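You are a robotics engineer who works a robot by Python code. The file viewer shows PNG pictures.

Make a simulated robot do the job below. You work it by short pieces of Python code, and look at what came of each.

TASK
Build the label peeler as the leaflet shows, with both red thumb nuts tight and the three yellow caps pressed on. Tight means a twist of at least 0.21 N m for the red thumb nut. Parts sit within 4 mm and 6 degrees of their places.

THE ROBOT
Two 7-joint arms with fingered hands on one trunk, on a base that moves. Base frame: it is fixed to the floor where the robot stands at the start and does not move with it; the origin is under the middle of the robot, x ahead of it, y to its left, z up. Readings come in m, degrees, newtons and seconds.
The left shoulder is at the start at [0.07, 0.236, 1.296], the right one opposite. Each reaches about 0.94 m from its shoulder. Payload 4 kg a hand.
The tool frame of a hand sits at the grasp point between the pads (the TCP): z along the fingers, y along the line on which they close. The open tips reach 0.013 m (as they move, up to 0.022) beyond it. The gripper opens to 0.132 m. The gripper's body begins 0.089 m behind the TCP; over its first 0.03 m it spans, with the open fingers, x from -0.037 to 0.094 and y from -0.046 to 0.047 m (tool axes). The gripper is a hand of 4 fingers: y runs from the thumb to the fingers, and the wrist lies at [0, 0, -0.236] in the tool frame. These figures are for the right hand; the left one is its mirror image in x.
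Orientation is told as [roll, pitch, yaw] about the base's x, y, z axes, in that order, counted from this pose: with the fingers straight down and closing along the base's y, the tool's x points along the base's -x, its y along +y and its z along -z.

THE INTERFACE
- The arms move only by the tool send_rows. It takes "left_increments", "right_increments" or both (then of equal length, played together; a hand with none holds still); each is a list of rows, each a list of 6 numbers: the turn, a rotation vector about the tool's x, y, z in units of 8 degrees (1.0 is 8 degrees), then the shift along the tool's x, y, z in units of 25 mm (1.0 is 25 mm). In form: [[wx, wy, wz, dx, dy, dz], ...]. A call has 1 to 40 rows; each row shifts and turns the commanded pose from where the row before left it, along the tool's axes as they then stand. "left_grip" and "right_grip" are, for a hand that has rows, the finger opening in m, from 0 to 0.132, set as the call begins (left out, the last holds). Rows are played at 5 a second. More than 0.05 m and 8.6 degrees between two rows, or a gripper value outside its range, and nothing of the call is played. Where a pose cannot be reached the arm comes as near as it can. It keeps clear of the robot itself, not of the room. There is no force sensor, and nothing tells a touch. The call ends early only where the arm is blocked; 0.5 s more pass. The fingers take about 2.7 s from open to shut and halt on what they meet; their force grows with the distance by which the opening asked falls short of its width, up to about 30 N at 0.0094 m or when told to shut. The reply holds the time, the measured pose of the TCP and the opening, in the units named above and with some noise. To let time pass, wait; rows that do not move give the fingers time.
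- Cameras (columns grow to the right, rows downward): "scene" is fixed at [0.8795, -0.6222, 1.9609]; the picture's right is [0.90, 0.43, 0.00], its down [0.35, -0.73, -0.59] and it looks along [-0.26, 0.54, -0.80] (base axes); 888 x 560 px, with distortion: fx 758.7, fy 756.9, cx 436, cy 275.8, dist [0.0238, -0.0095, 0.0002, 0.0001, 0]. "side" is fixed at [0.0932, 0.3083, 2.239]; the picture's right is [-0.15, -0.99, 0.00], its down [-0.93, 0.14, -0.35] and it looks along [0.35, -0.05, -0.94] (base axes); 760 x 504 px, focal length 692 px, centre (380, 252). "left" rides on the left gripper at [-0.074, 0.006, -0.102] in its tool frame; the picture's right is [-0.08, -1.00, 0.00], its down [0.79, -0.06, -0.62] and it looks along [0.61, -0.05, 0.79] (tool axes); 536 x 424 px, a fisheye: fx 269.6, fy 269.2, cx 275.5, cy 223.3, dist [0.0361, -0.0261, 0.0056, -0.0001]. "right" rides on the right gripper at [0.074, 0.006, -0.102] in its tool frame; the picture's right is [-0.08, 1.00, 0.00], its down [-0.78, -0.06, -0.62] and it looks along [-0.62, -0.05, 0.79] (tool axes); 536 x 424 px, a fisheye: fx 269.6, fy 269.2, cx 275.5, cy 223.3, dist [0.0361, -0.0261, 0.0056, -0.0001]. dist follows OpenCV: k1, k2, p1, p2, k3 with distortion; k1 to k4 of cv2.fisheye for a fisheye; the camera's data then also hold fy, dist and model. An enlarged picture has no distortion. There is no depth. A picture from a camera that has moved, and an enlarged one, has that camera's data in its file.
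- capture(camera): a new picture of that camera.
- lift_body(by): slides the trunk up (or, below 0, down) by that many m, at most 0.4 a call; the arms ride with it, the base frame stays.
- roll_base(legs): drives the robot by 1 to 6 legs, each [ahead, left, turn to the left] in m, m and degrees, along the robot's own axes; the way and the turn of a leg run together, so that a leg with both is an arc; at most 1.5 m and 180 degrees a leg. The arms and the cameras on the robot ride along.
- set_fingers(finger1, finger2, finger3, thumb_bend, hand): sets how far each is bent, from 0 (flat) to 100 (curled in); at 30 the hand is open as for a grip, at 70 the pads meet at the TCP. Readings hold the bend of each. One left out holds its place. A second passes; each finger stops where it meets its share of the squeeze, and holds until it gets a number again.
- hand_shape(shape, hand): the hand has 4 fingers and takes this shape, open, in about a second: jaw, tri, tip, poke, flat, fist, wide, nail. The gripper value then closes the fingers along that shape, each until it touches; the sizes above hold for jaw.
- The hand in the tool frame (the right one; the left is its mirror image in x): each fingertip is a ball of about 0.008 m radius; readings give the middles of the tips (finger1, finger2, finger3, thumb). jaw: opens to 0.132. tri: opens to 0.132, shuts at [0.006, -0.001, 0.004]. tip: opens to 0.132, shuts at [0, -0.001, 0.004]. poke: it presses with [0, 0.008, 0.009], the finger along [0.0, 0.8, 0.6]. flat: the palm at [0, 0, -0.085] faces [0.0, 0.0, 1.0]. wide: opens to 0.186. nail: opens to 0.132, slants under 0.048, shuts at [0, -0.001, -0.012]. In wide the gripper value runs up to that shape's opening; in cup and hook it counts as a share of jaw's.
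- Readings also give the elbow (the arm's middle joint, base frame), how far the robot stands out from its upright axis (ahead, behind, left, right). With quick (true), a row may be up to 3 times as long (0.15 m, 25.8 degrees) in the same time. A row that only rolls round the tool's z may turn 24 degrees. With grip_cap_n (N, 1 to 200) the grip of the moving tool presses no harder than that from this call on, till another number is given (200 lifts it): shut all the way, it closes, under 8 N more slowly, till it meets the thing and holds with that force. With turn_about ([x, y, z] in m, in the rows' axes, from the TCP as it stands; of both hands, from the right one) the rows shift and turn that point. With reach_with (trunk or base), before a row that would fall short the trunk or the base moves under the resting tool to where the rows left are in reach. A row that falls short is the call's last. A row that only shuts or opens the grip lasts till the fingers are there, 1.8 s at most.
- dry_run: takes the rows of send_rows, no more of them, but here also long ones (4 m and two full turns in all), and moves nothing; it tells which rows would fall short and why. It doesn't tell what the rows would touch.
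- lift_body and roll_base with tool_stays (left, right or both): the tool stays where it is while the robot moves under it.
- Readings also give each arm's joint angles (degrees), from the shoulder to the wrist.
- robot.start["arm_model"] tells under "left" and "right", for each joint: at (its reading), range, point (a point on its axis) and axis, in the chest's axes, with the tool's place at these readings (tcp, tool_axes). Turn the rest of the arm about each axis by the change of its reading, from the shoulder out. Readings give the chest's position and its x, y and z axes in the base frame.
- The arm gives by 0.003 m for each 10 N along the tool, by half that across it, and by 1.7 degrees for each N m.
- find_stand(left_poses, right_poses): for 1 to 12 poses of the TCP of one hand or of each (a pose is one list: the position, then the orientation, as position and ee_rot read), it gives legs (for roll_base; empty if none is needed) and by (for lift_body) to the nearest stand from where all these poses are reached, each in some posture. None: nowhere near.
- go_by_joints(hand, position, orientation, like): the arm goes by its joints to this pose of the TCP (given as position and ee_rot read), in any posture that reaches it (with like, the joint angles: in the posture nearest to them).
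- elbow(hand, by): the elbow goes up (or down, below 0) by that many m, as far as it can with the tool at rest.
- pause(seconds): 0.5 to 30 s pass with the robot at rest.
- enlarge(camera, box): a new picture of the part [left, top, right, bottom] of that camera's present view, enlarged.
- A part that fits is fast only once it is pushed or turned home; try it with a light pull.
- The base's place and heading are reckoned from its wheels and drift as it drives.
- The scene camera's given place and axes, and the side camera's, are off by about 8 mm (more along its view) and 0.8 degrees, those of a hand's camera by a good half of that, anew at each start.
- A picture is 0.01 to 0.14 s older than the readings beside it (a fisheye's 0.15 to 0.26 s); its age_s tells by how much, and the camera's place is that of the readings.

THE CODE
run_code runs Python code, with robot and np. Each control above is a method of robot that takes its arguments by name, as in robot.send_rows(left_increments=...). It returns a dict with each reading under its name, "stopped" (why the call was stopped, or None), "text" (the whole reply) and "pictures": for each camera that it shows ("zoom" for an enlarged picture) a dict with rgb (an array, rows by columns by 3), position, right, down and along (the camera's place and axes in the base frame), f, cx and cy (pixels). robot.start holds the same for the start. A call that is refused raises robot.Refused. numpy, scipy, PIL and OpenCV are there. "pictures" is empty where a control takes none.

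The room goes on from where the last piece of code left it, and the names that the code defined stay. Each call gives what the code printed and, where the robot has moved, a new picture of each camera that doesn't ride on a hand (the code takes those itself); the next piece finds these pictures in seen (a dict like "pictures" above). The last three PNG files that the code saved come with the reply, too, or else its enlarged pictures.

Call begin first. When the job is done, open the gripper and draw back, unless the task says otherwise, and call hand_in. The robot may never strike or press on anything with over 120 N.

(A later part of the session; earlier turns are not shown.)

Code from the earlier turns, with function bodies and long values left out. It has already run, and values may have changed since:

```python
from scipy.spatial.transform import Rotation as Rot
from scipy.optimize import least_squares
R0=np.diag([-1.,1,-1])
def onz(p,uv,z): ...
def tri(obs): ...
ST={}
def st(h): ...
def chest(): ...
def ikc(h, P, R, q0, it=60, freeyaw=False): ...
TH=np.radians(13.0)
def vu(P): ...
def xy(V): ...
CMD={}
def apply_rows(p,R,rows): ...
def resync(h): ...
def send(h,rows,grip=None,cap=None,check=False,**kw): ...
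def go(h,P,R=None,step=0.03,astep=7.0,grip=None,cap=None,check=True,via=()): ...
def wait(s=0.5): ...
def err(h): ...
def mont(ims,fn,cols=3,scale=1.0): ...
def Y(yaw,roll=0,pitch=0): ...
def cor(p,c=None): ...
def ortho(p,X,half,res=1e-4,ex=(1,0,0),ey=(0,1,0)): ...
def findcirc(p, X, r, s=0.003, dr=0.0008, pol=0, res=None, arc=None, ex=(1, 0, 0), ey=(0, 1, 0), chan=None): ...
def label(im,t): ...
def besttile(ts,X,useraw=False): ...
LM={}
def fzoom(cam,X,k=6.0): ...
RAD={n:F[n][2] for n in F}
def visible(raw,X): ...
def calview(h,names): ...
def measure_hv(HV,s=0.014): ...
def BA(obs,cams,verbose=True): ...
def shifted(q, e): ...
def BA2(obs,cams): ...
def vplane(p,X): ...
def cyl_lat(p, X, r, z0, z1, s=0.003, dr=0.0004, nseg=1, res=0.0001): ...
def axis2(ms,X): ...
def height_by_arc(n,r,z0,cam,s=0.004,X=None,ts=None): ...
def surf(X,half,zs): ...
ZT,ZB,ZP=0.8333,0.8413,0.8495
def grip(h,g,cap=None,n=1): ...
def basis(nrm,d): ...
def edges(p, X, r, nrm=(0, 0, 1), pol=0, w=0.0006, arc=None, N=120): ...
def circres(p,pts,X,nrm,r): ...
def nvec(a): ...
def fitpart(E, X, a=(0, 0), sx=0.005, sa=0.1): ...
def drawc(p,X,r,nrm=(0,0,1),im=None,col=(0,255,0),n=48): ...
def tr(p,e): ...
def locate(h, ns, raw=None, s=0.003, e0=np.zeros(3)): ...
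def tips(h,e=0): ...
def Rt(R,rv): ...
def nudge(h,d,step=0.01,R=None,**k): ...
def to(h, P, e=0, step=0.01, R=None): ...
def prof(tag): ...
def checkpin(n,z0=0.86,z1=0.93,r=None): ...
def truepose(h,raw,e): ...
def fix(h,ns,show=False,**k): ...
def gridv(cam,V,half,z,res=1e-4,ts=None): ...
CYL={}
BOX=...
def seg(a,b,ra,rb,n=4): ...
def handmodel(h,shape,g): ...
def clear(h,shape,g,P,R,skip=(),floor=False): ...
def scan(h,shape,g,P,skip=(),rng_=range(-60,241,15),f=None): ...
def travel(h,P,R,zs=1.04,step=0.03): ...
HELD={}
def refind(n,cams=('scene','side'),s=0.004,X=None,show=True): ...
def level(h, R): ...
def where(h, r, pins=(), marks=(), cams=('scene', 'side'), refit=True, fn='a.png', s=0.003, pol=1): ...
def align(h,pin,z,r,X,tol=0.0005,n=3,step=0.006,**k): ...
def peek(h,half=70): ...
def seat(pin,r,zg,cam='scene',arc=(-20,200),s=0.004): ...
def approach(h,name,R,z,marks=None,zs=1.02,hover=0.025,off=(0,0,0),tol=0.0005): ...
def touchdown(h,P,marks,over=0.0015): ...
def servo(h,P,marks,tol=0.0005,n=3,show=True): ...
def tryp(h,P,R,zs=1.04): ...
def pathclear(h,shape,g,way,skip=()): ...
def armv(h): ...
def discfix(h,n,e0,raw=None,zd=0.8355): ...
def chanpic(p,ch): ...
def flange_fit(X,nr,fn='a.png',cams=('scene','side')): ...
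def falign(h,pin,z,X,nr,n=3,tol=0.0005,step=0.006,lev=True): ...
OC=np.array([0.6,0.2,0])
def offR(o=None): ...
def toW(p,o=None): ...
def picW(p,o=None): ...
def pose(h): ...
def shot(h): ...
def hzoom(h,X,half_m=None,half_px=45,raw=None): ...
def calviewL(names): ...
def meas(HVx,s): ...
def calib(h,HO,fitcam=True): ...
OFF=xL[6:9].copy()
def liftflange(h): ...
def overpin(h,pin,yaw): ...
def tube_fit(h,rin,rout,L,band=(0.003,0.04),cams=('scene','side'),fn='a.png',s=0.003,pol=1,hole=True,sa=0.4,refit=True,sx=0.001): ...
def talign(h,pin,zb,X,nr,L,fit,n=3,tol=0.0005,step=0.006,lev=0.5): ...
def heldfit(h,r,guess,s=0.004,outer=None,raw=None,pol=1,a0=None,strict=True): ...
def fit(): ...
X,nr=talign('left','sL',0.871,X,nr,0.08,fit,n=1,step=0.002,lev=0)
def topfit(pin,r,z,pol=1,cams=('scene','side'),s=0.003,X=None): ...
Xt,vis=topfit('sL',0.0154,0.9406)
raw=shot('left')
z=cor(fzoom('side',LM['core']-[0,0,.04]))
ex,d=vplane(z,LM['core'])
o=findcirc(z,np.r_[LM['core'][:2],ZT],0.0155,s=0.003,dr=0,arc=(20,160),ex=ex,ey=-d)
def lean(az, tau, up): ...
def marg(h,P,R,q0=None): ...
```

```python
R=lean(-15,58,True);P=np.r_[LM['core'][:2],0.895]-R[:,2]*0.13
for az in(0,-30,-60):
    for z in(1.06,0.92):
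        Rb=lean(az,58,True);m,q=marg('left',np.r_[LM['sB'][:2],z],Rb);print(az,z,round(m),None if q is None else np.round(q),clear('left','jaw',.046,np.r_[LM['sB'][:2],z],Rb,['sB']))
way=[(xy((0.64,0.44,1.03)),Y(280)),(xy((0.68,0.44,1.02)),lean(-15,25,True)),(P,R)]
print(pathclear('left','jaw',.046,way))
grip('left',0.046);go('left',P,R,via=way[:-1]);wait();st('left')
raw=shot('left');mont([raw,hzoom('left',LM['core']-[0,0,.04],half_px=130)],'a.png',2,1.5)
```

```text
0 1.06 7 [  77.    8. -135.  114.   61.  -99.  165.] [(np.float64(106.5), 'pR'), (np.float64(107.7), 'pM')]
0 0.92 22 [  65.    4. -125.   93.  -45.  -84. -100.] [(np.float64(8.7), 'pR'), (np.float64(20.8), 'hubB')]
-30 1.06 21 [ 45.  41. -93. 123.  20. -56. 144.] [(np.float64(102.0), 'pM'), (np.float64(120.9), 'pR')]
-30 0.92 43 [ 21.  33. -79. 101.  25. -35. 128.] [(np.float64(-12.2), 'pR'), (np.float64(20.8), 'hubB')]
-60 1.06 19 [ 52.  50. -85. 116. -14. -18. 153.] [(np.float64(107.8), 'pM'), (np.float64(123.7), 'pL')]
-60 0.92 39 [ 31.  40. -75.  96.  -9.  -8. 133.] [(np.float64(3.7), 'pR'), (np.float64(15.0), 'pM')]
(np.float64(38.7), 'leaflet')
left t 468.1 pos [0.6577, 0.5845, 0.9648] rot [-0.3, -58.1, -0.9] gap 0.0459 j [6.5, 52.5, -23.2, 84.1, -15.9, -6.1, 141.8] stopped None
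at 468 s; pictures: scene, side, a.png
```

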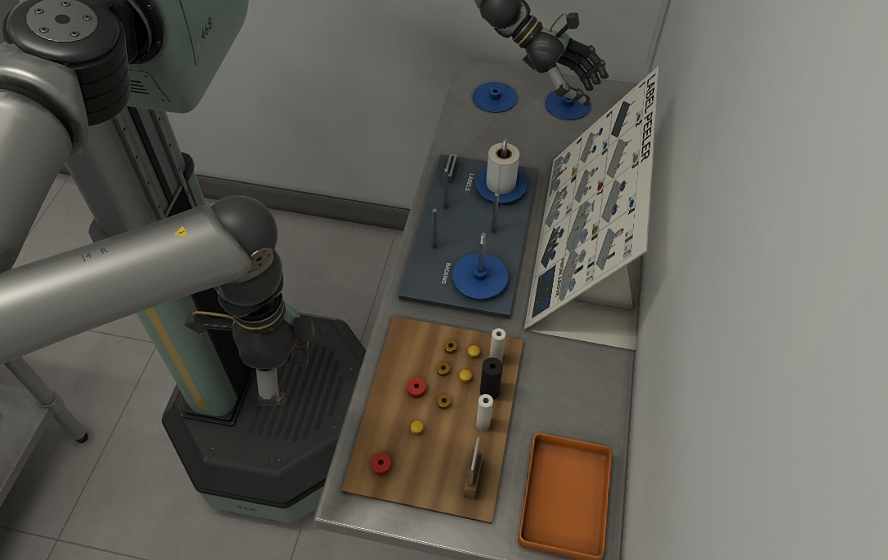

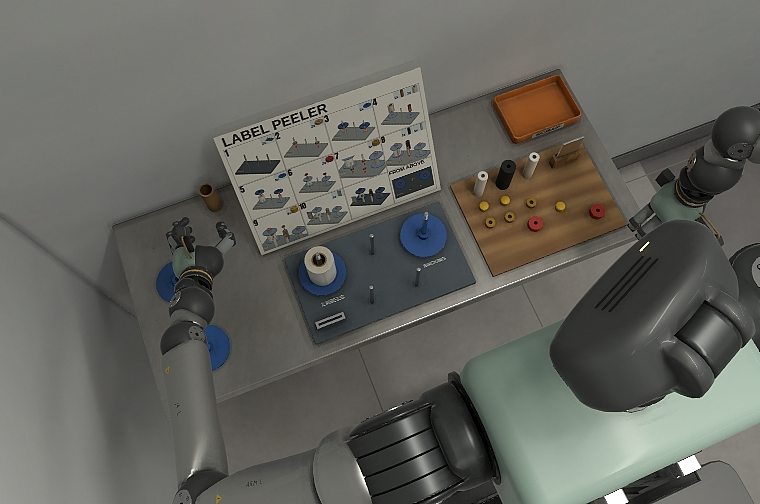

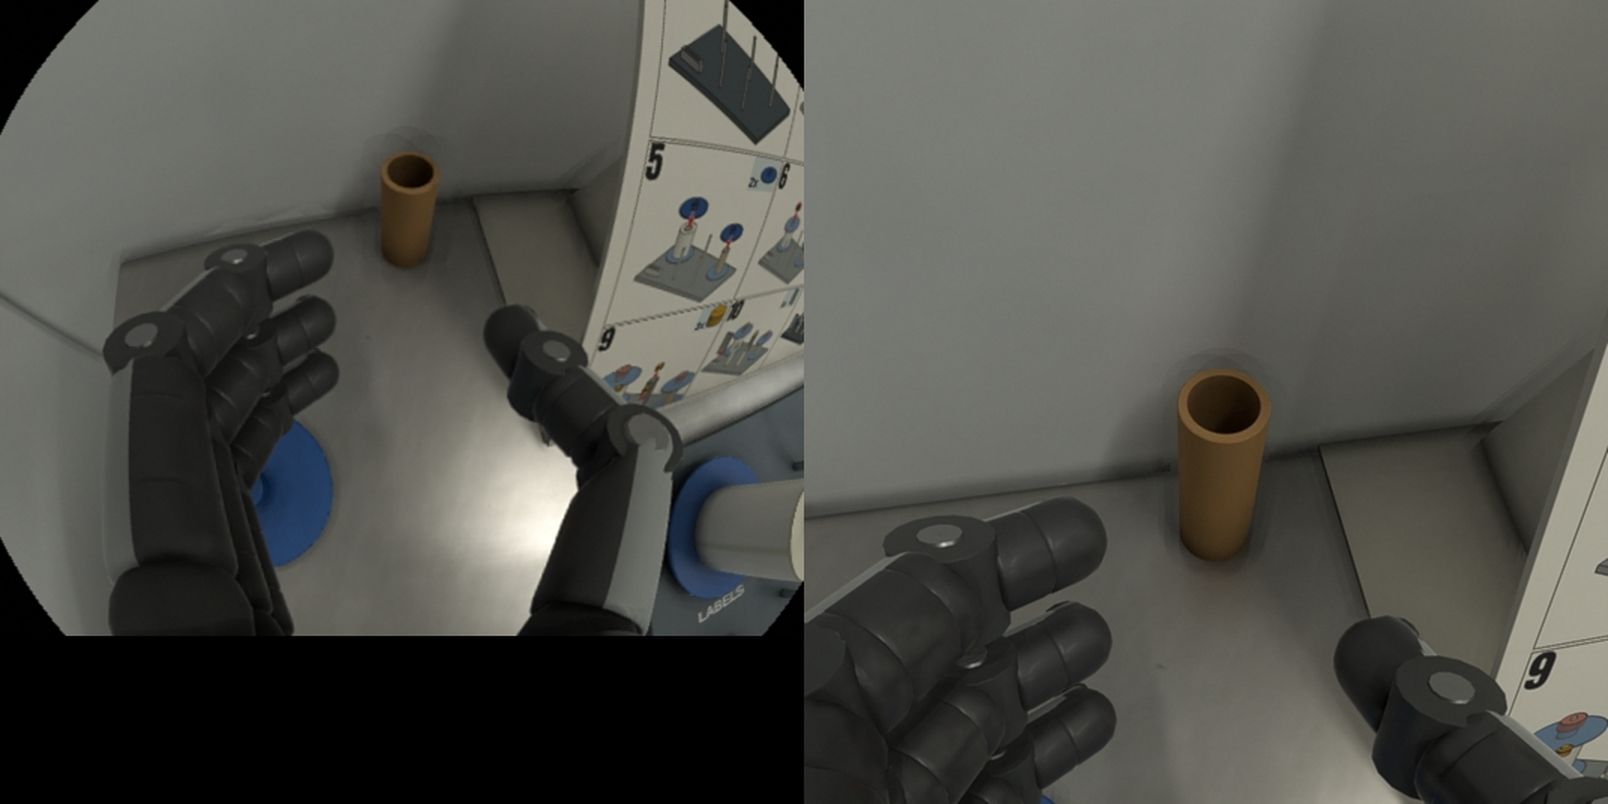

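```python
def clear(h,shape,g,P,R,skip=(),floor=False):
    S=handmodel(h,shape,g);W=S[:,:3]@R.T+P;r=S[:,3];out=[]
    for n,(c,rr,z0,z1) in CYL.items():
        if n in skip: continue
        a=np.linalg.norm(W[:,:2]-c,axis=1)-rr;b=np.maximum(W[:,2]-z1,z0-W[:,2])
        out.append(((np.where((a<0)&(b<0),np.maximum(a,b),np.hypot(np.maximum(a,0),np.maximum(b,0)))-r).min(),n))
    V=np.c_[W[:,0]*np.cos(TH)+W[:,1]*np.sin(TH),-W[:,0]*np.sin(TH)+W[:,1]*np.cos(TH),W[:,2]]
    for n,(lo,hi) in BOX.items():
        if n in skip or(not floor and n in('board','table')): continue
        out.append(((np.linalg.norm(np.maximum(np.maximum(np.array(lo)-V,V-np.array(hi)),0),axis=1)-r).min(),n))
    Q=np.c_[V[:,0]-0.026*(V[:,1]+0.093),V[:,2]];a=np.array([0.720,ZT]);b=np.array([0.871,1.10]);t=np.clip((Q-a)@(b-a)/((b-a)@(b-a)),0,1);d=np.linalg.norm(Q-a-t[:,None]*(b-a),axis=1)
    out.append(((np.hypot(d,np.maximum(np.maximum(-0.096-V[:,1],V[:,1]-0.325),0))-r).min(),'leaflet'))
    beh=((Q[:,0]-a[0])*(b-a)[1]-(Q[:,1]-a[1])*(b-a)[0]>0)&(Q[:,1]<b[1]);d[beh]=0
    out.append(((np.hypot(d,np.maximum(np.maximum(-0.03-V[:,1],V[:,1]-0.26),0))-r).min(),'support'))
    out.sort();return [(float(round(a*1e3,1)),b) for a,b in out[:2]]
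z=cor(hzoom('left',LM['core']-[0,0,.04],half_px=130))
print('leaflet edge',[vu(onz(z,uv,ZT+.002)) for uv in[(345,300),(375,410)]],'wall',[vu(onz(z,uv,ZT)) for uv in[(100,333),(340,298)]])
BOX['wall']=((0.921,-2,0),(1.2,2,3))
for tau in(45,55):
    for az in(-8,-15,-22):
        R=lean(az,tau,True);P=np.r_[LM['core'][:2],0.893]-R[:,2]*0.005
        print(tau,az,clear('left','jaw',.044,P,R,['core'],floor=True),pathclear('left','jaw',.044,[(P-R[:,2]*0.1,R),(P,R)],['core']))
    for az in(-75,-60,-45,-30,-15,0):
        R=lean(az,tau,True);P=np.r_[LM['sB'][:2],0.921]-R[:,2]*0.005
        print('   place',az,clear('left','jaw',.044,P,R,['sB']),round(marg('left',P,R)[0]),round(marg('left',P+[0,0,.13],R)[0]))
```

```text
leaflet edge [array([0.9223, 0.3193, 0.8353]), array([0.8322, 0.3239, 0.8353])] wall [array([0.9258, 0.4954, 0.8333]), array([0.9262, 0.3217, 0.8333])]
45 -8 [(6.5, 'wall'), (21.8, 'leaflet')] (5.8, 'leaflet')
45 -15 [(3.4, 'wall'), (29.3, 'leaflet')] (3.4, 'wall')
45 -22 [(0.6, 'wall'), (33.6, 'leaflet')] (0.6, 'wall')
   place -75 [(15.5, 'pM'), (27.3, 'hubB')] 42 25
   place -60 [(19.6, 'pR'), (22.3, 'pM')] 45 20
   place -45 [(13.4, 'pR'), (27.3, 'hubB')] 41 22
   place -30 [(14.5, 'pR'), (27.3, 'hubB')] 39 22
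   place -15 [(13.4, 'pR'), (27.3, 'hubB')] 42 24
   place 0 [(16.2, 'pR'), (27.3, 'hubB')] 30 20
55 -8 [(9.5, 'wall'), (24.2, 'leaflet')] (7.3, 'leaflet')
55 -15 [(6.3, 'wall'), (29.7, 'leaflet')] (6.3, 'wall')
55 -22 [(3.4, 'wall'), (32.6, 'table')] (3.4, 'wall')
   place -75 [(-2.6, 'pM'), (24.5, 'hubB')] 48 34
   place -60 [(7.9, 'pR'), (16.8, 'pL')] 48 30
   place -45 [(-5.1, 'pR'), (24.5, 'hubB')] 42 24
   place -30 [(-4.7, 'pR'), (24.5, 'hubB')] 41 21
   place -15 [(-4.9, 'pR'), (24.5, 'hubB')] 41 25
   place 0 [(10.1, 'pR'), (24.5, 'hubB')] 26 14
at 468 s; pictures: 1073_zoom.png
```

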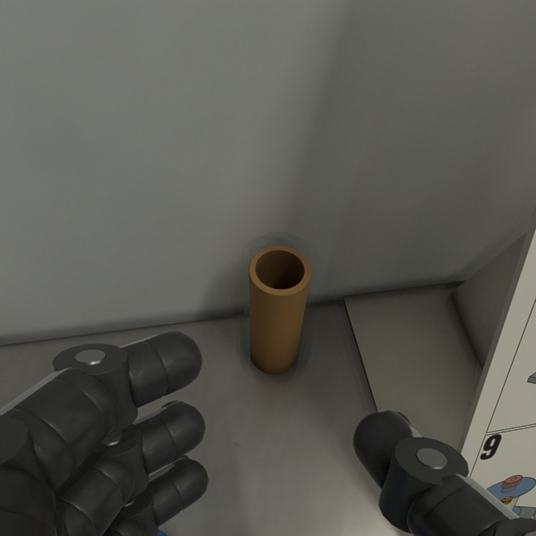

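```python
CYL['core']=(LM['core'][:2].copy(),.016,ZT,0.9133);RAD['core']=0.01252
Rc=lean(-10,48,True);Pc=np.r_[LM['core'][:2],0.893]-Rc[:,2]*0.005;U=xy((0,1,0))
way=[(Pc-Rc[:,2]*0.11+U*0.02,Rc),(Pc-Rc[:,2]*0.05+U*0.004,Rc)]
print(pathclear('left','jaw',.046,way+[(Pc,Rc)]),pathclear('left','jaw',.046,way+[(Pc,Rc)],['core','wall']))
go('left',*way[1],via=way[:1],step=0.015);wait()
Pt,R,raw,e=fix('left',['core'],True,s=0.004);print((Pt-way[1][0])*1e3)
mont([hzoom('left',LM['core']-[0,0,.02],half_px=130),fzoom('side',LM['core'],4)],'a.png',2)
```

```text
(6.3, 'wall') (12.6, 'leaflet')
e [-1.58  0.36 -1.82] res 0.016 ['core'] true-cmd [-2.19 -0.95 -0.24] [-0.01 -0.07 -0.  ]
[-2.1903 -0.9481 -0.239 ]
at 470 s; pictures: scene, side, a.png
```

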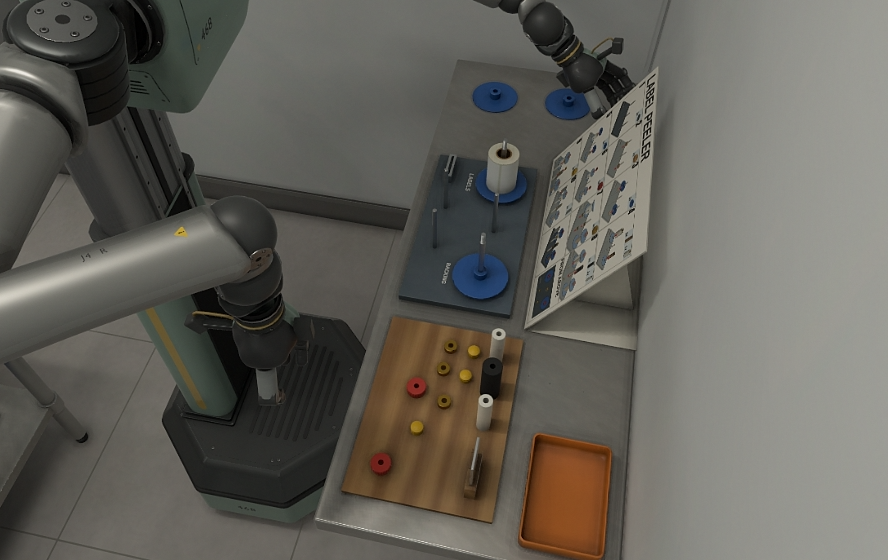

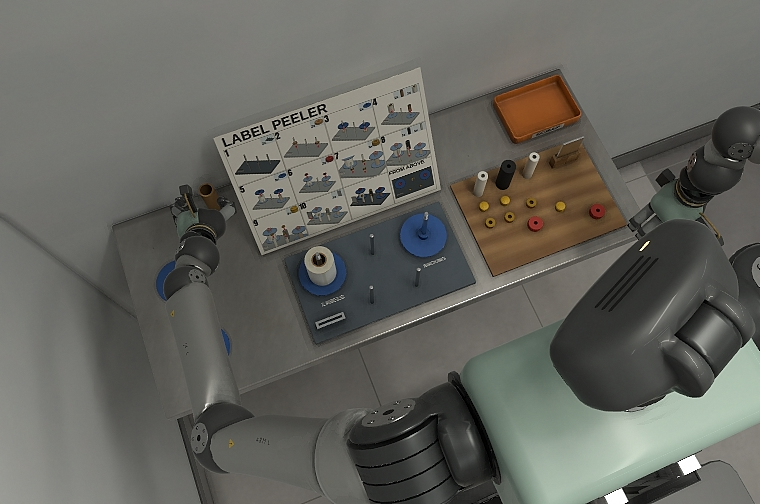

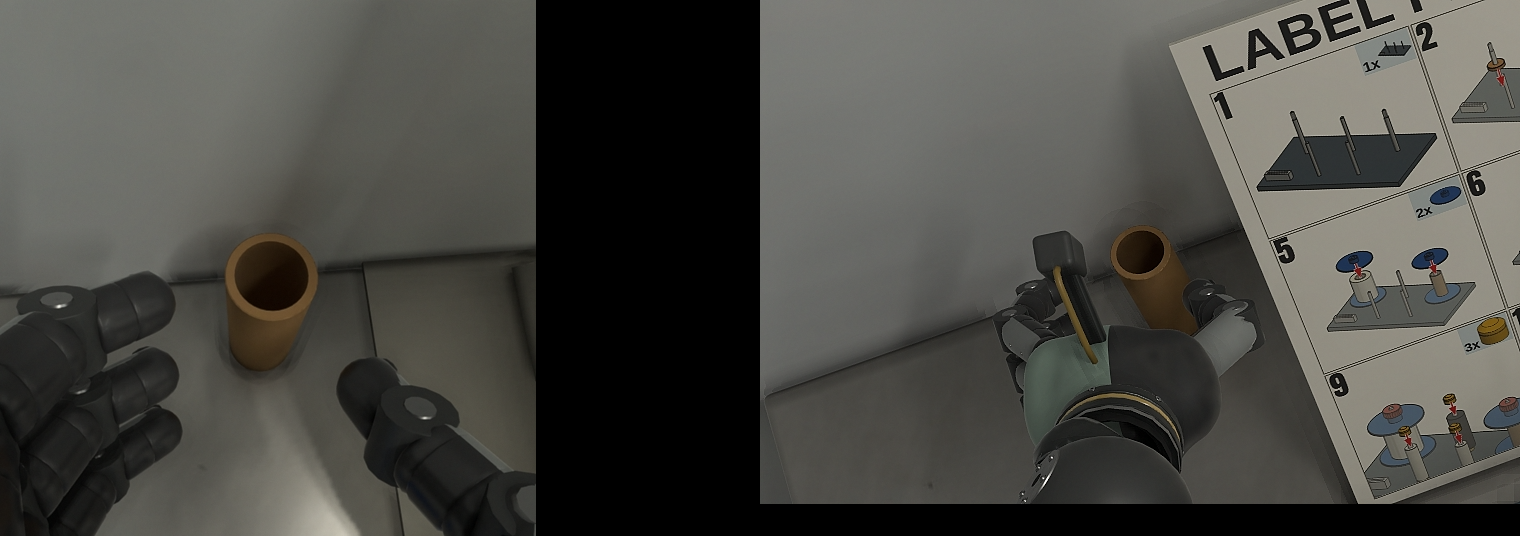

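```python
nudge('left',Pc-Rc[:,2]*0.004-Pt,step=0.008);servo('left',Pc,['core'],tol=0.0006)
a=hzoom('left',LM['core']-[0,0,.02],half_px=130)
grip('left',0.036,n=2);grip('left',0.025,n=3);wait();print(ST['left_finger_gap'],ST['left_fingertips'])
g0=Rc.T@(LM['core']-Pc);heldfit('left',0.01252,g0,a0=Rc.T@np.array([0,0,1.]))
nudge('left',xy((-0.003,0,0.012)),step=0.003);wait(2);v=heldfit('left',0.01252,HELD['left'][0],a0=HELD['left'][1]);print(ST['left_finger_gap'],ST['left_fingertips'])
mont([a,v,hzoom('left',LM['core']-[0,0,.01],half_px=130)],'a.png',3)
```

```text
off mm [-2.82  0.65  3.06] true-cmd [-2.  -0.1  0.1]
  off mm [ 0.04  0.13 -0.38] true-cmd [-2.  -0.  -0.2]
0.0264 [[-0.0231, 0.0188, 0.0042], [-0.0006, 0.0232, 0.0041], [0.0239, 0.0173, 0.0048], [0.0003, -0.0216, 0.0032]]
held at [-14.77   2.59  -9.05] tilt(tool x,y) deg [-40.56   2.11] world tilt [-3.17  1.93] res 0.002
held at [-14.51   1.33  -8.93] tilt(tool x,y) deg [-40.42   1.2 ] world tilt [-3.33  1.01] res 0.005
0.0257 [[-0.0226, 0.0203, 0.0051], [-0.0006, 0.0214, 0.0048], [0.0228, 0.0178, 0.0049], [0.0002, -0.0228, 0.0038]]
at 480 s; pictures: scene, side, a.png
```

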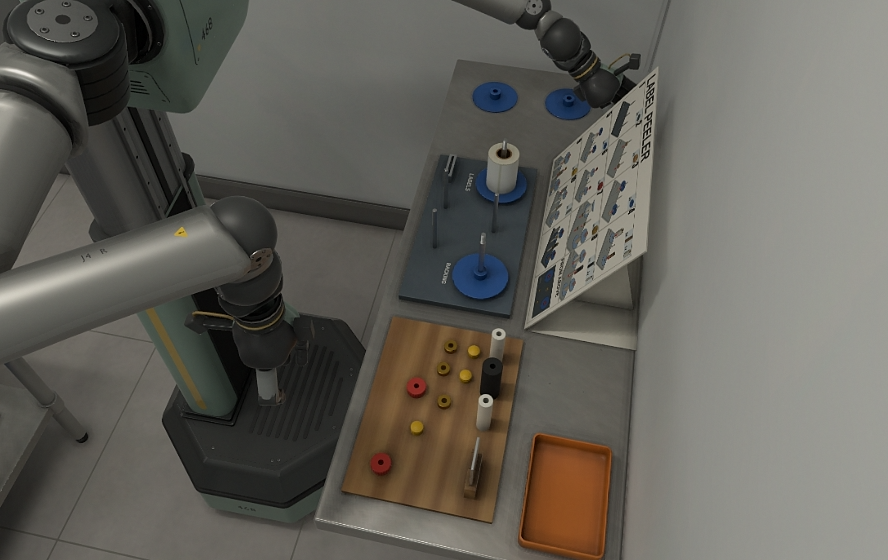

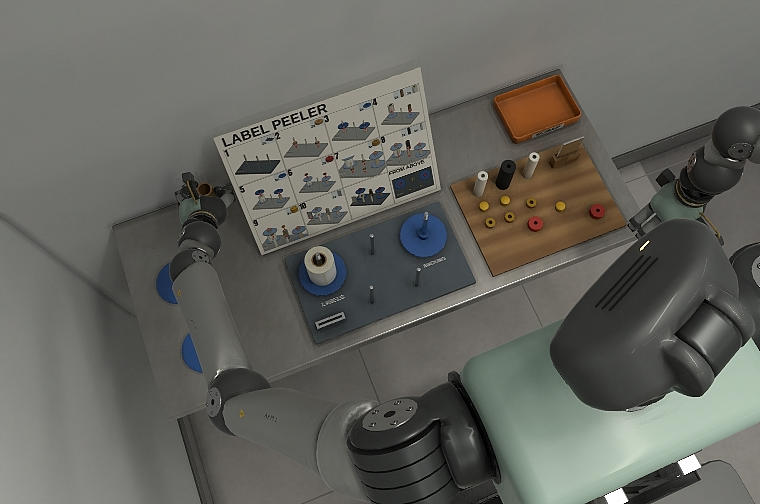

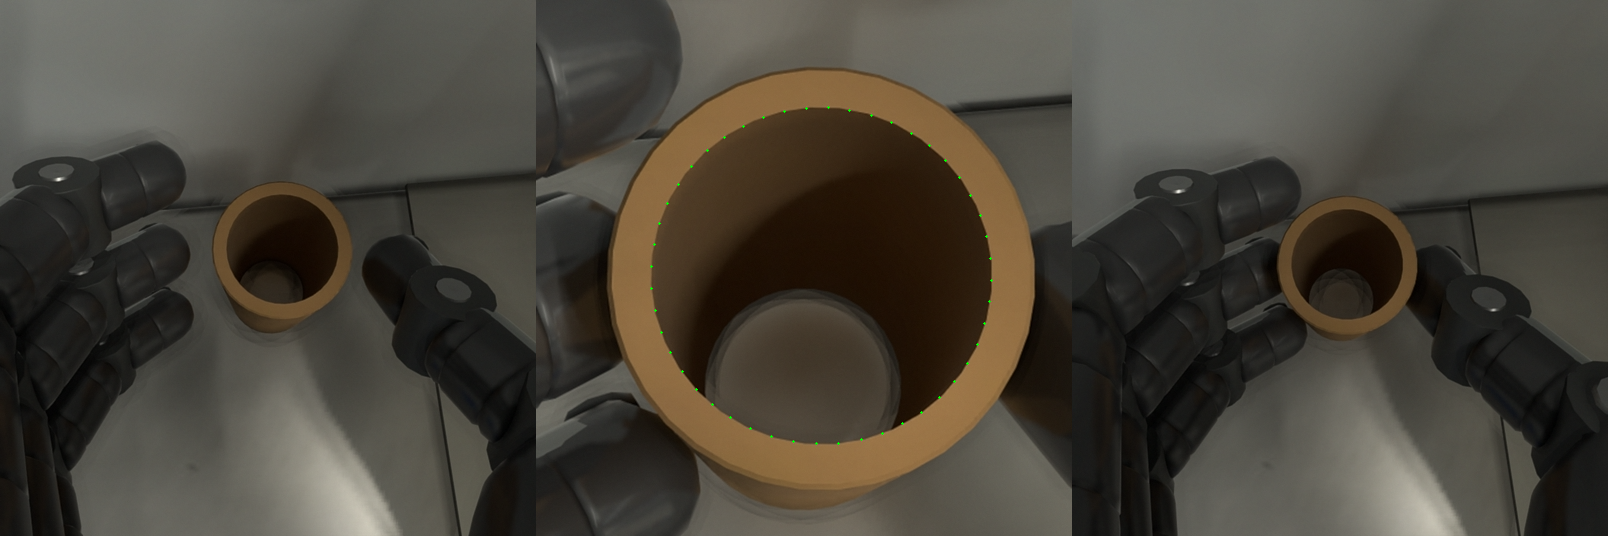

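```python
del CYL['core']
p=CMD['left'][0];Rp=level('left',lean(-60,48,True));Pp=np.r_[LM['sB'][:2],1.075]-Rp@HELD['left'][0]
way=[(p-Rc[:,2]*0.05+U*0.005,Rc),(p-Rc[:,2]*0.11+U*0.025,Rc),(xy((0.66,0.41,1.04)),lean(-20,48,True)),(xy((0.60,0.25,1.06)),lean(-45,48,True)),(Pp,Rp)]
print(pathclear('left','jaw',.03,way))
go('left',Pp,Rp,via=way[:-1],step=0.015,astep=4);wait(1);st('left')
fit=lambda:tube_fit('left',0.01252,0.0159,0.08,band=(0.002,0.03),s=0.004,sa=1.0)
X,nr=fit();print((X-nr*0.08-LM['sB'])*1e3)
mont([fzoom('scene',X-[0,0,.05]),fzoom('side',X-[0,0,.05]),peek('left')],'b.png',3,0.7)
```

```text
(8.6, 'wall')
left t 493.0 pos [0.6122, 0.1432, 1.062] rot [1.4, -45.0, -47.0] gap 0.0257 j [27.9, 32.3, -40.1, 116.4, -62.2, -35.6, 154.6] stopped None
held at [-14.02   1.65  -9.13] tilt(tool x,y) deg [-39.66   1.42] world tilt [-0.57  1.08] res 0.006
  used ['scene', 'scenehole', 'sidehole'] e [ 0.56  0.95 -0.88] tilt [-0.26  1.18] sig bottom [0.44 1.33] chi max 0.9
[-0.4824 -0.6315 20.6595]
at 493 s; pictures: scene, side, a.png, b.png
```

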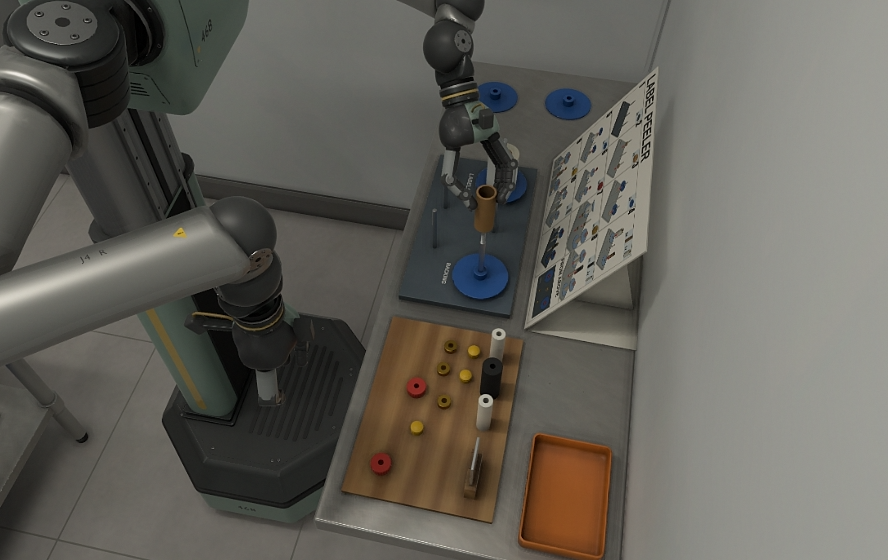

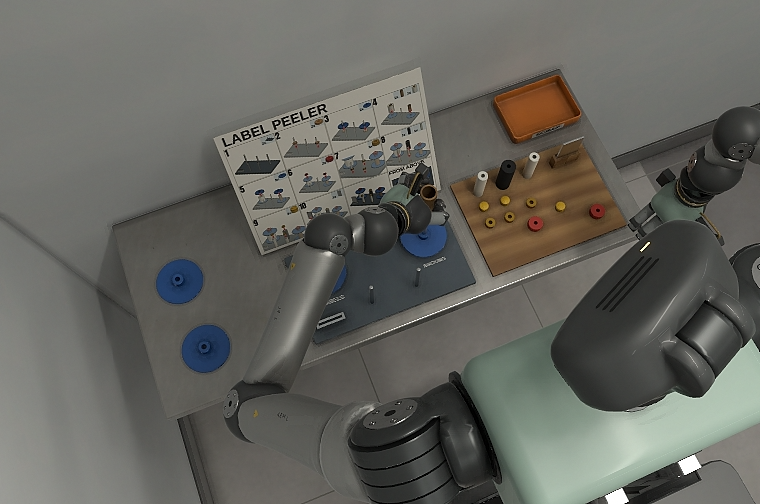

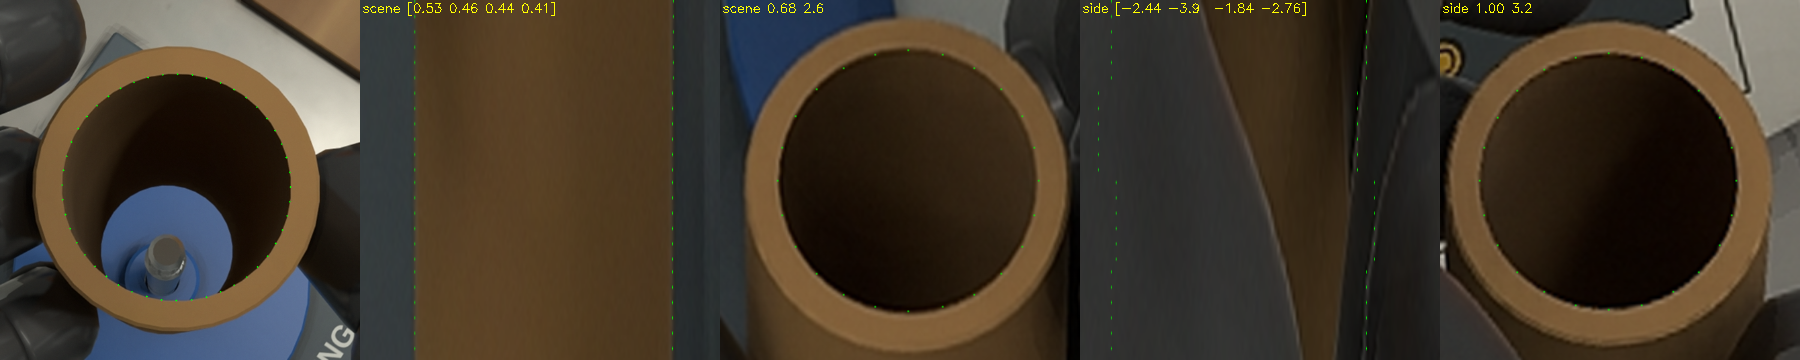

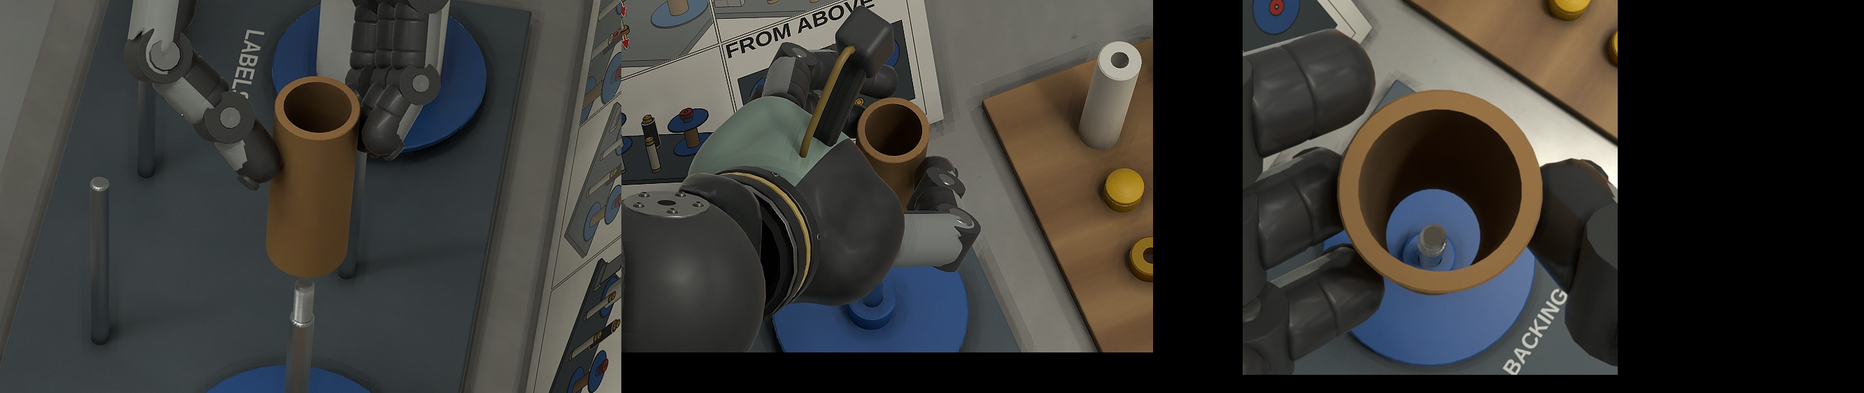

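```python
def corefit():
    h='left';raw=shot(h);P,R=truepose(h,raw,0);X=P+R@HELD[h][0];nr=R@HELD[h][1];r=0.01252
    z=cor(hzoom(h,X,half_px=50,raw=raw));a=nr[:2]/nr[2]
    ex,ey=basis(nr,X-z['position']);o=findcirc(z,X,r,s=0.002,dr=0.0003,pol=1,ex=ex,ey=ey);X=z['position']+(o['X']-z['position'])*r/o['r']
    for w in(0.002,0.001,0.0005):
        E=[(z,edges(z,X,r,nvec(a),pol=1,w=0.0005),r,0),(z,edges(z,X-nvec(a)*0.08,r,nvec(a),pol=-1,w=w,arc=(170,370)),r,-0.08)]
        x0=np.r_[X,a];s=least_squares(lambda x:np.concatenate([circres(p,pts,x[:3]+nvec(x[3:])*o_,nvec(x[3:]),r_)/(5e-5 if o_==0 else w/4) for p,pts,r_,o_ in E]),x0,x_scale=[1e-3]*3+[.01]*2,loss='cauchy');X,a=s.x[:3],s.x[3:]
    n=nvec(a);HELD[h]=(R.T@(X-P),R.T@n);print('core held',np.round(HELD[h][0]*1e3,2),'tilt',np.round(np.degrees(a),2),'res %.2f'%np.median(np.abs(s.fun)))
    mont([drawc(z,X-n*0.08,r,n,drawc(z,X,r,n))],'b.png')
    return tube_fit('left',0.01252,0.0159,0.08,band=(0.002,0.03),s=0.004,sa=0.15,refit=False)
X,nr=corefit();print((X-nr*0.08-LM['sB'])*1e3)
X,nr=talign('left','sB',0.885,X,nr,0.08,corefit,n=3,step=0.006)
```

```text
core held [-14.18   1.64  -9.3 ] tilt [0.03 0.1 ] res 0.21
  used ['scene', 'scenehole', 'sidehole'] e [ 0.56  0.96 -1.09] tilt [0.04 0.1 ] sig bottom [0.1  0.22] chi max 1.1
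[-0.9223  0.8855 20.6624]
core held [-14.16   1.64  -9.32] tilt [0.13 0.15] res 0.35
  used ['scene', 'scenehole', 'sidehole'] e [ 0.91  1.24 -1.77] tilt [0.06 0.12] sig bottom [0.1  0.22] chi max 1.8
bottom off [ 1.29 -1.05 -0.36] z 0.8846
core held [-14.15   1.64  -9.32] tilt [0.11 0.18] res 0.31
  used ['scene', 'scenehole', 'sidehole'] e [ 0.72  0.67 -1.58] tilt [0.06 0.16] sig bottom [0.1  0.22] chi max 1.6
bottom off [-0.33  0.38 -0.43] z 0.8846
core held [-14.15   1.64  -9.33] tilt [0.07 0.2 ] res 0.41
  used ['scene', 'scenehole', 'sidehole'] e [ 1.16  0.7  -1.56] tilt [0.04 0.19] sig bottom [0.1  0.22] chi max 1.6
bottom off [ 0.9  -0.36 -0.21] z 0.8848
at 500 s; pictures: scene, side, b.png, a.png
```

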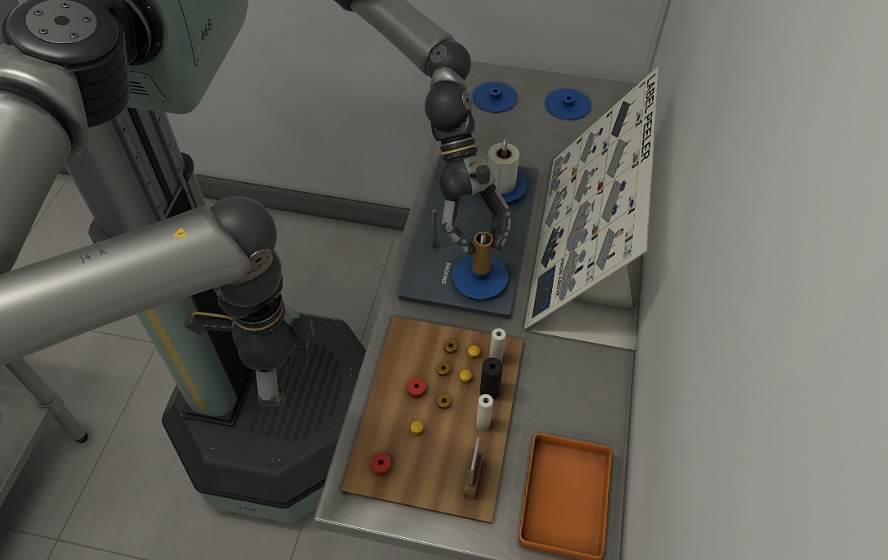

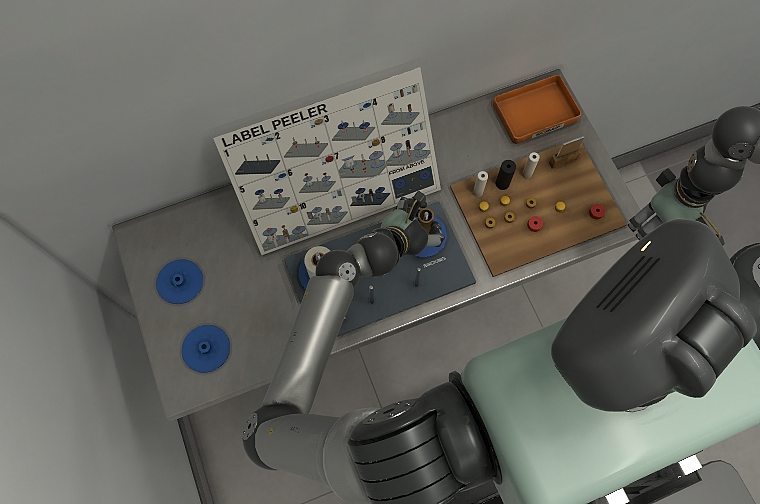

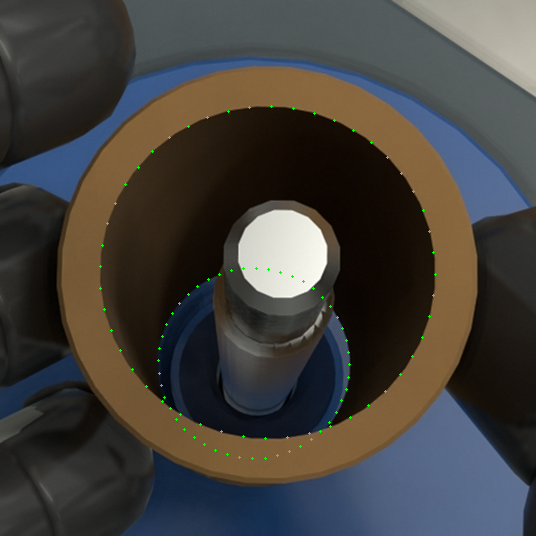

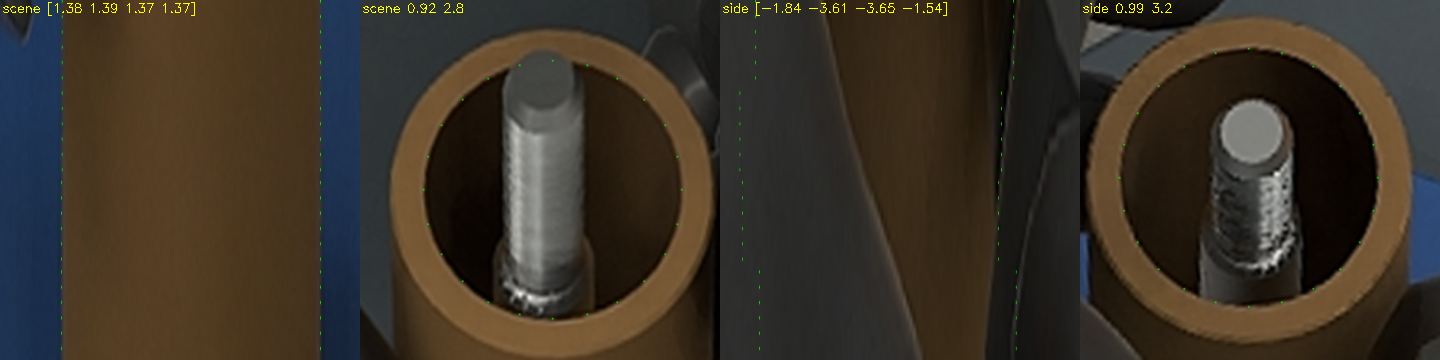

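```python
d=np.r_[LM['sB'][:2],0]-(X-nr*0.08);nudge('left',[d[0]*0.6,d[1]*0.6,-0.0055],step=0.002);wait()
fit=lambda:tube_fit('left',0.01252,0.0159,0.08,band=(0.002,0.03),s=0.004,sa=0.3,refit=False)
X,nr=fit();d=np.r_[LM['sB'][:2],0]-(X-nr*0.08);print(d)
nudge('left',[d[0]*0.5,d[1]*0.5,-0.009],step=0.002);wait();X,nr=fit();d=np.r_[LM['sB'][:2],0]-(X-nr*0.08);print(d);assert -d[2]<0.873
nudge('left',[0,0,0.8612+d[2]],step=0.002);wait();grip('left',0.046);wait()
R=CMD['left'][1];p=CMD['left'][0];way=[(p+[0,0,0.03],R),(p+[0,0,0.10]-R[:,2]*0.04,R),(xy((0.60,0.35,1.05)),lean(-30,30,True)),(xy((0.60,0.46,1.02)),Y(290))]
print(pathclear('left','jaw',.046,way));go('left',*way[-1],via=way[:-1],step=0.02)
Xt,vis=topfit('sB',0.01245,0.941);mont(vis,'a.png');CYL['core']=(LM['sB'][:2].copy(),.016,ZP,0.941)
```

```text
used ['scene', 'scenehole', 'sidehole'] e [ 0.43  2.17 -1.83] tilt [-0.   0.2] sig bottom [0.15 0.41] chi max 2.2
[-0.     -0.0004 -0.879 ]
  used ['scene', 'scenehole', 'sidehole'] e [ 1.52  0.99 -0.9 ] tilt [0.03 0.12] sig bottom [0.15 0.41] chi max 1.5
[ 0.0002  0.0008 -0.8698]
(16.2, 'sB')
sB off axis [0.2  0.83] z 0.9411 [np.float64(0.0), np.float64(0.0)]
at 514 s; pictures: scene, side, a.png
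```

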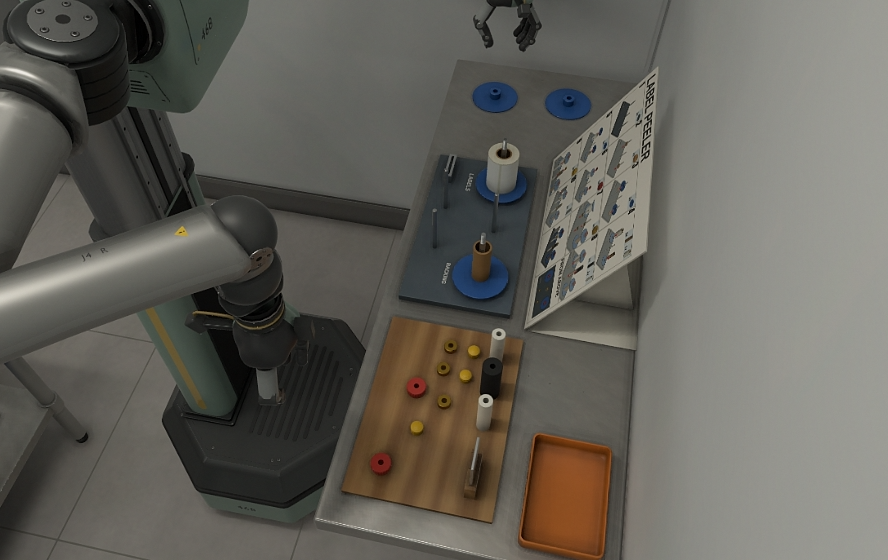

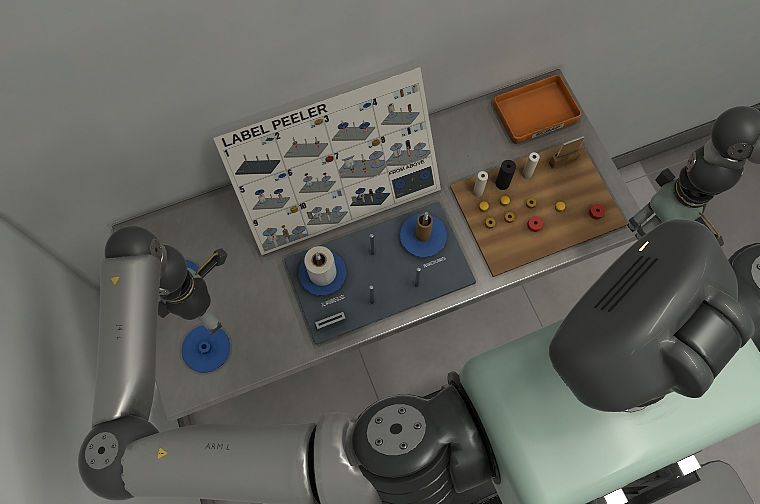

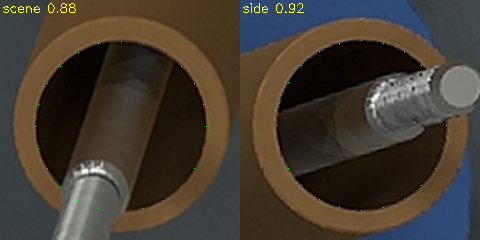

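```python
def falign(h,pin,z,X,nr,n=3,tol=0.0006,step=0.006,lev=True):
    T=np.r_[LM[pin][:2],z]
    for i in range(n):
        Rn=CMD[h][1]
        if lev and np.degrees(np.linalg.norm(nr[:2]))>0.6: Rn=Rot.from_rotvec(np.cross(nr,[0,0,1.])).as_matrix()@Rn;nr=np.array([0,0,1.])
        d=T-X+np.r_[nr[:2]*0.018,0]
        if np.linalg.norm(d[:2])<0.0015:d[:2]*=0.7
        nudge(h,d,step=step,R=Rn);wait();X,nr=flange_fit(T+np.r_[nr[:2]*0.018,0],nr);d=X-nr*0.018+[0,0,0.018]-T;print('off',np.round(d*1e3,2),'z %.4f'%X[2])
        if np.linalg.norm(d[:2])<tol and abs(d[2])<0.002:break
    return X,nr
grip('left',0.036)
_,P=approach('left','blue2',Y(240),0.852,zs=0.99,tol=0.0007)
servo('left',P,['blue2'],tol=0.0007)
liftflange('left');del CYL['blue2'],CYL['blue2d']
X,nr=overpin('left','sB',240);st('left')
```

```text
off mm [ 1.52 -0.53 -0.01] true-cmd [ 0.3 -2.2 -1.1]
  off mm [0.21 0.19 0.02] true-cmd [ 0.5 -2.  -1.1]
  off mm [0.25 0.05 3.01] true-cmd [ 0.6 -2.2 -1.1]
  off mm [ 0.33 -0.02  0.1 ] true-cmd [ 0.9 -2.2 -1. ]
0.0159 [[-0.0237, 0.0095, 0.0029], [0.0, 0.0223, 0.0057], [0.0228, 0.0092, 0.0039], [-0.0007, -0.0134, 0.0024]]
held at [-0.14  5.79  0.69] tilt(tool x,y) deg [-0.38  1.32] world tilt [ 1.04 -0.37] res 0.000
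held at [-0.    2.67  1.89] tilt(tool x,y) deg [-0.12  0.24] world tilt [0.28 0.17] res 0.001
held at [-0.09  2.87  1.9 ] tilt(tool x,y) deg [-0.07  1.15] world tilt [0.66 0.05] res 0.001
  used ['prior', 'scene'] e [ 2.07  0.58 -0.08] sig [0.26 0.75 0.91] chi [-0.1 -0. ]
  flange: hole cams 1 tilt [ 0.62 -0.36] res 0.82
[ 1.5409 -0.8159 44.6664]
  flange: hole cams 1 tilt [ 0.11 -0.09] res 0.86
off [-0.75 -1.09  0.54] z 0.9995
  flange: hole cams 1 tilt [ 0.03 -0.1 ] res 0.76
off [ 0.19 -0.97 -0.35] z 0.9987
  flange: hole cams 1 tilt [ 0.16 -0.06] res 0.86
off [0.4  0.96 0.6 ] z 0.9996
left t 541.1 pos [0.613, 0.1435, 1.0016] rot [1.2, -0.4, -105.8] gap 0.0152 j [89.3, 7.6, -110.4, 87.3, -68.4, -0.5, 140.5] stopped None
at 541 s; pictures: scene, side, a.png
```

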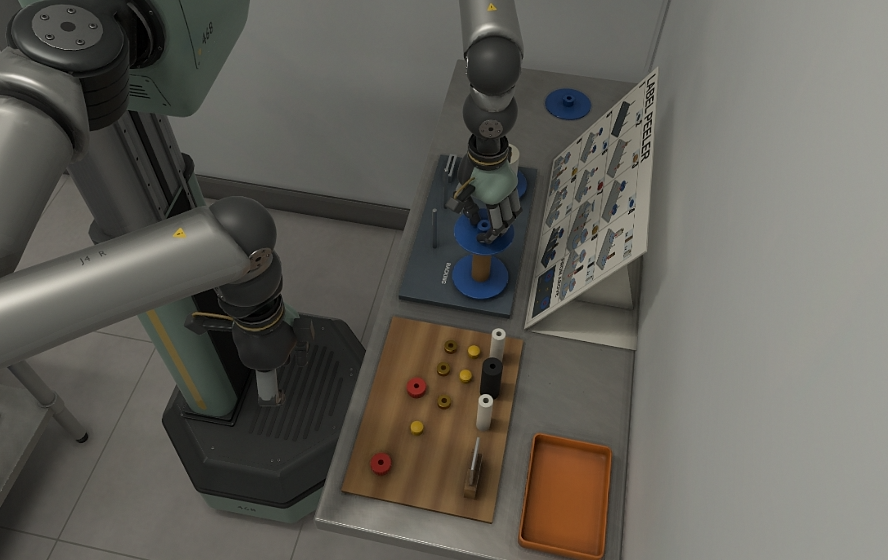

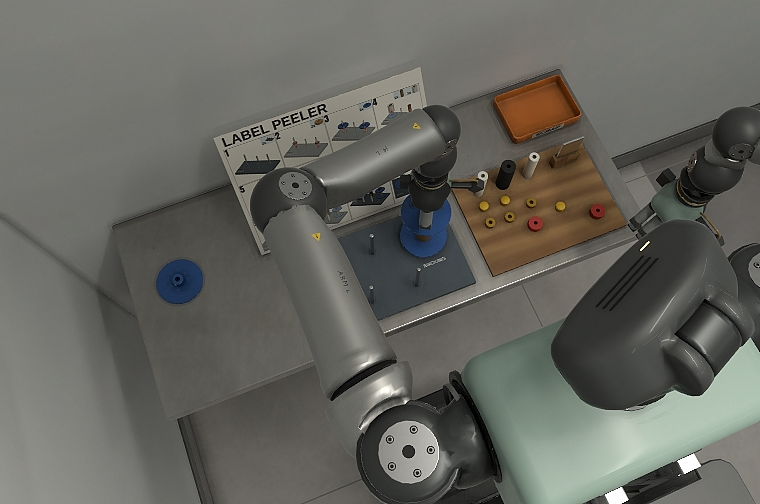

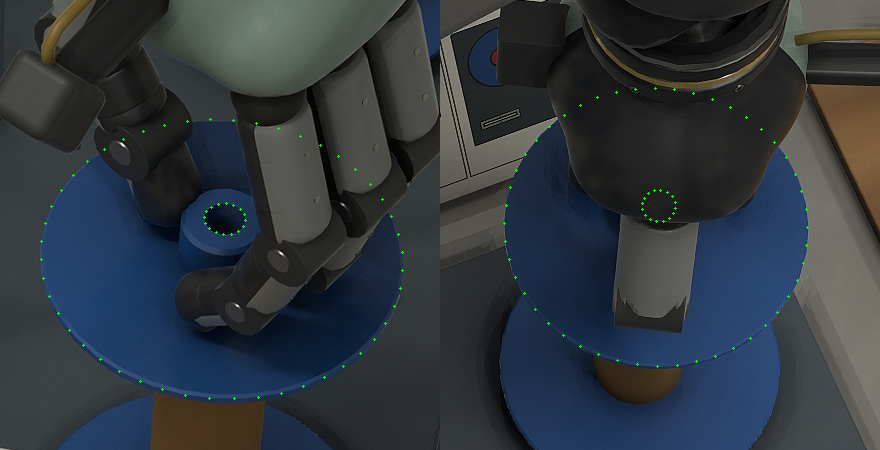

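```python
def settop(h,pin,X,nr):
    X,nr=falign(h,pin,0.977,X,nr,n=1,step=0.003,lev=False);assert X[2]<0.9795
    X,nr=falign(h,pin,0.9598,X,nr,n=1,step=0.002,lev=False);assert X[2]<0.9625
    grip(h,0.04);wait();nudge(h,[0,0,0.08],step=0.02)
settop('left','sB',X,nr)
CYL['topB']=(LM['sB'][:2].copy(),.05,0.941,0.9435);CYL['thubB']=(LM['sB'][:2].copy(),.012,0.941,0.9592)
grip('left',0.036)
print(pathclear('left','jaw',.036,[(xy((0.62,0.40,1.04)),Y(240)),(np.r_[LM['blue1'][:2],1.0],Y(240))]))
go('left',np.r_[LM['blue1'][:2],1.0],Y(240),via=[(xy((0.62,0.40,1.04)),Y(240))])
X,nr=flange_fit(np.r_[LM['sB'][:2],0.9592],np.array([0,0,1.]),fn='b.png');print(X-np.r_[LM['sB'][:2],0])
_,P=approach('left','blue1',Y(240),0.852,zs=0.99,tol=0.0007)
servo('left',P,['blue1'],tol=0.0007)
liftflange('left');del CYL['blue1'],CYL['blue1d']
Rp=level('left',Y(240));go('left',xy((0.64,0.42,1.025)),Rp,via=[(xy((0.70,0.49,0.97)),Y(240))],step=0.02)
X,nr=overpin('left','sL',240);st('left')
```

```text
flange: hole cams 0 tilt [0.12 0.12] res 0.61
off [-1.18  0.68 -0.37] z 0.9766
  flange: hole cams 0 tilt [ 0.38 -0.03] res 0.90
off [-0.03 -0.48  0.34] z 0.9601
(49.0, 'sL')
  flange: hole cams 0 tilt [0.84 0.01] res 0.76
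[ 0.0005 -0.0004  0.9592]
  off mm [-1.47 -0.32  1.46] true-cmd [-1.8 -1.4  0.4]
  off mm [-0.15  0.2  -0.19] true-cmd [-2.  -1.2  0.3]
  off mm [-0.22  0.23  2.89] true-cmd [-2.1 -1.1  0.3]
  off mm [-0.28 -0.92  0.2 ] true-cmd [-2.3 -2.   0.5]
  off mm [-0.23 -0.94  0.35] true-cmd [-2.6 -3.   0.9]
0.0139 [[-0.023, 0.0137, 0.0049], [-0.0001, 0.0201, 0.0065], [0.0223, 0.0127, 0.0049], [0.0005, -0.0175, 0.0037]]
held at [2.32 3.18 1.18] tilt(tool x,y) deg [-0.33  0.32] world tilt [ 0.14 -0.16] res 0.001
held at [2.57 1.21 1.23] tilt(tool x,y) deg [-0.36  0.16] world tilt [ 0.01 -0.11] res 0.001
Traceback (most recent call last):
  File "code79", line 14, in <module>
    liftflange('left');del CYL['blue1'],CYL['blue1d']
    ~~~~~~~~~~^^^^^^^^
  File "code61", line 6, in liftflange
    nudge(h,[0,0,0.015],step=0.004);wait(2);v=heldfit(h,0.00554,HELD[h][0]);assert abs(HELD[h][0][2])<0.004 and abs(HELD[h][0][0])<0.002
                                                                                   ^^^^^^^^^^^^^^^^^^^^^^^^^^^^^^^^^^^^^^^^^^^^^^^^^^^^^
AssertionError
at 569 s; pictures: scene, side, a.png, b.png
```

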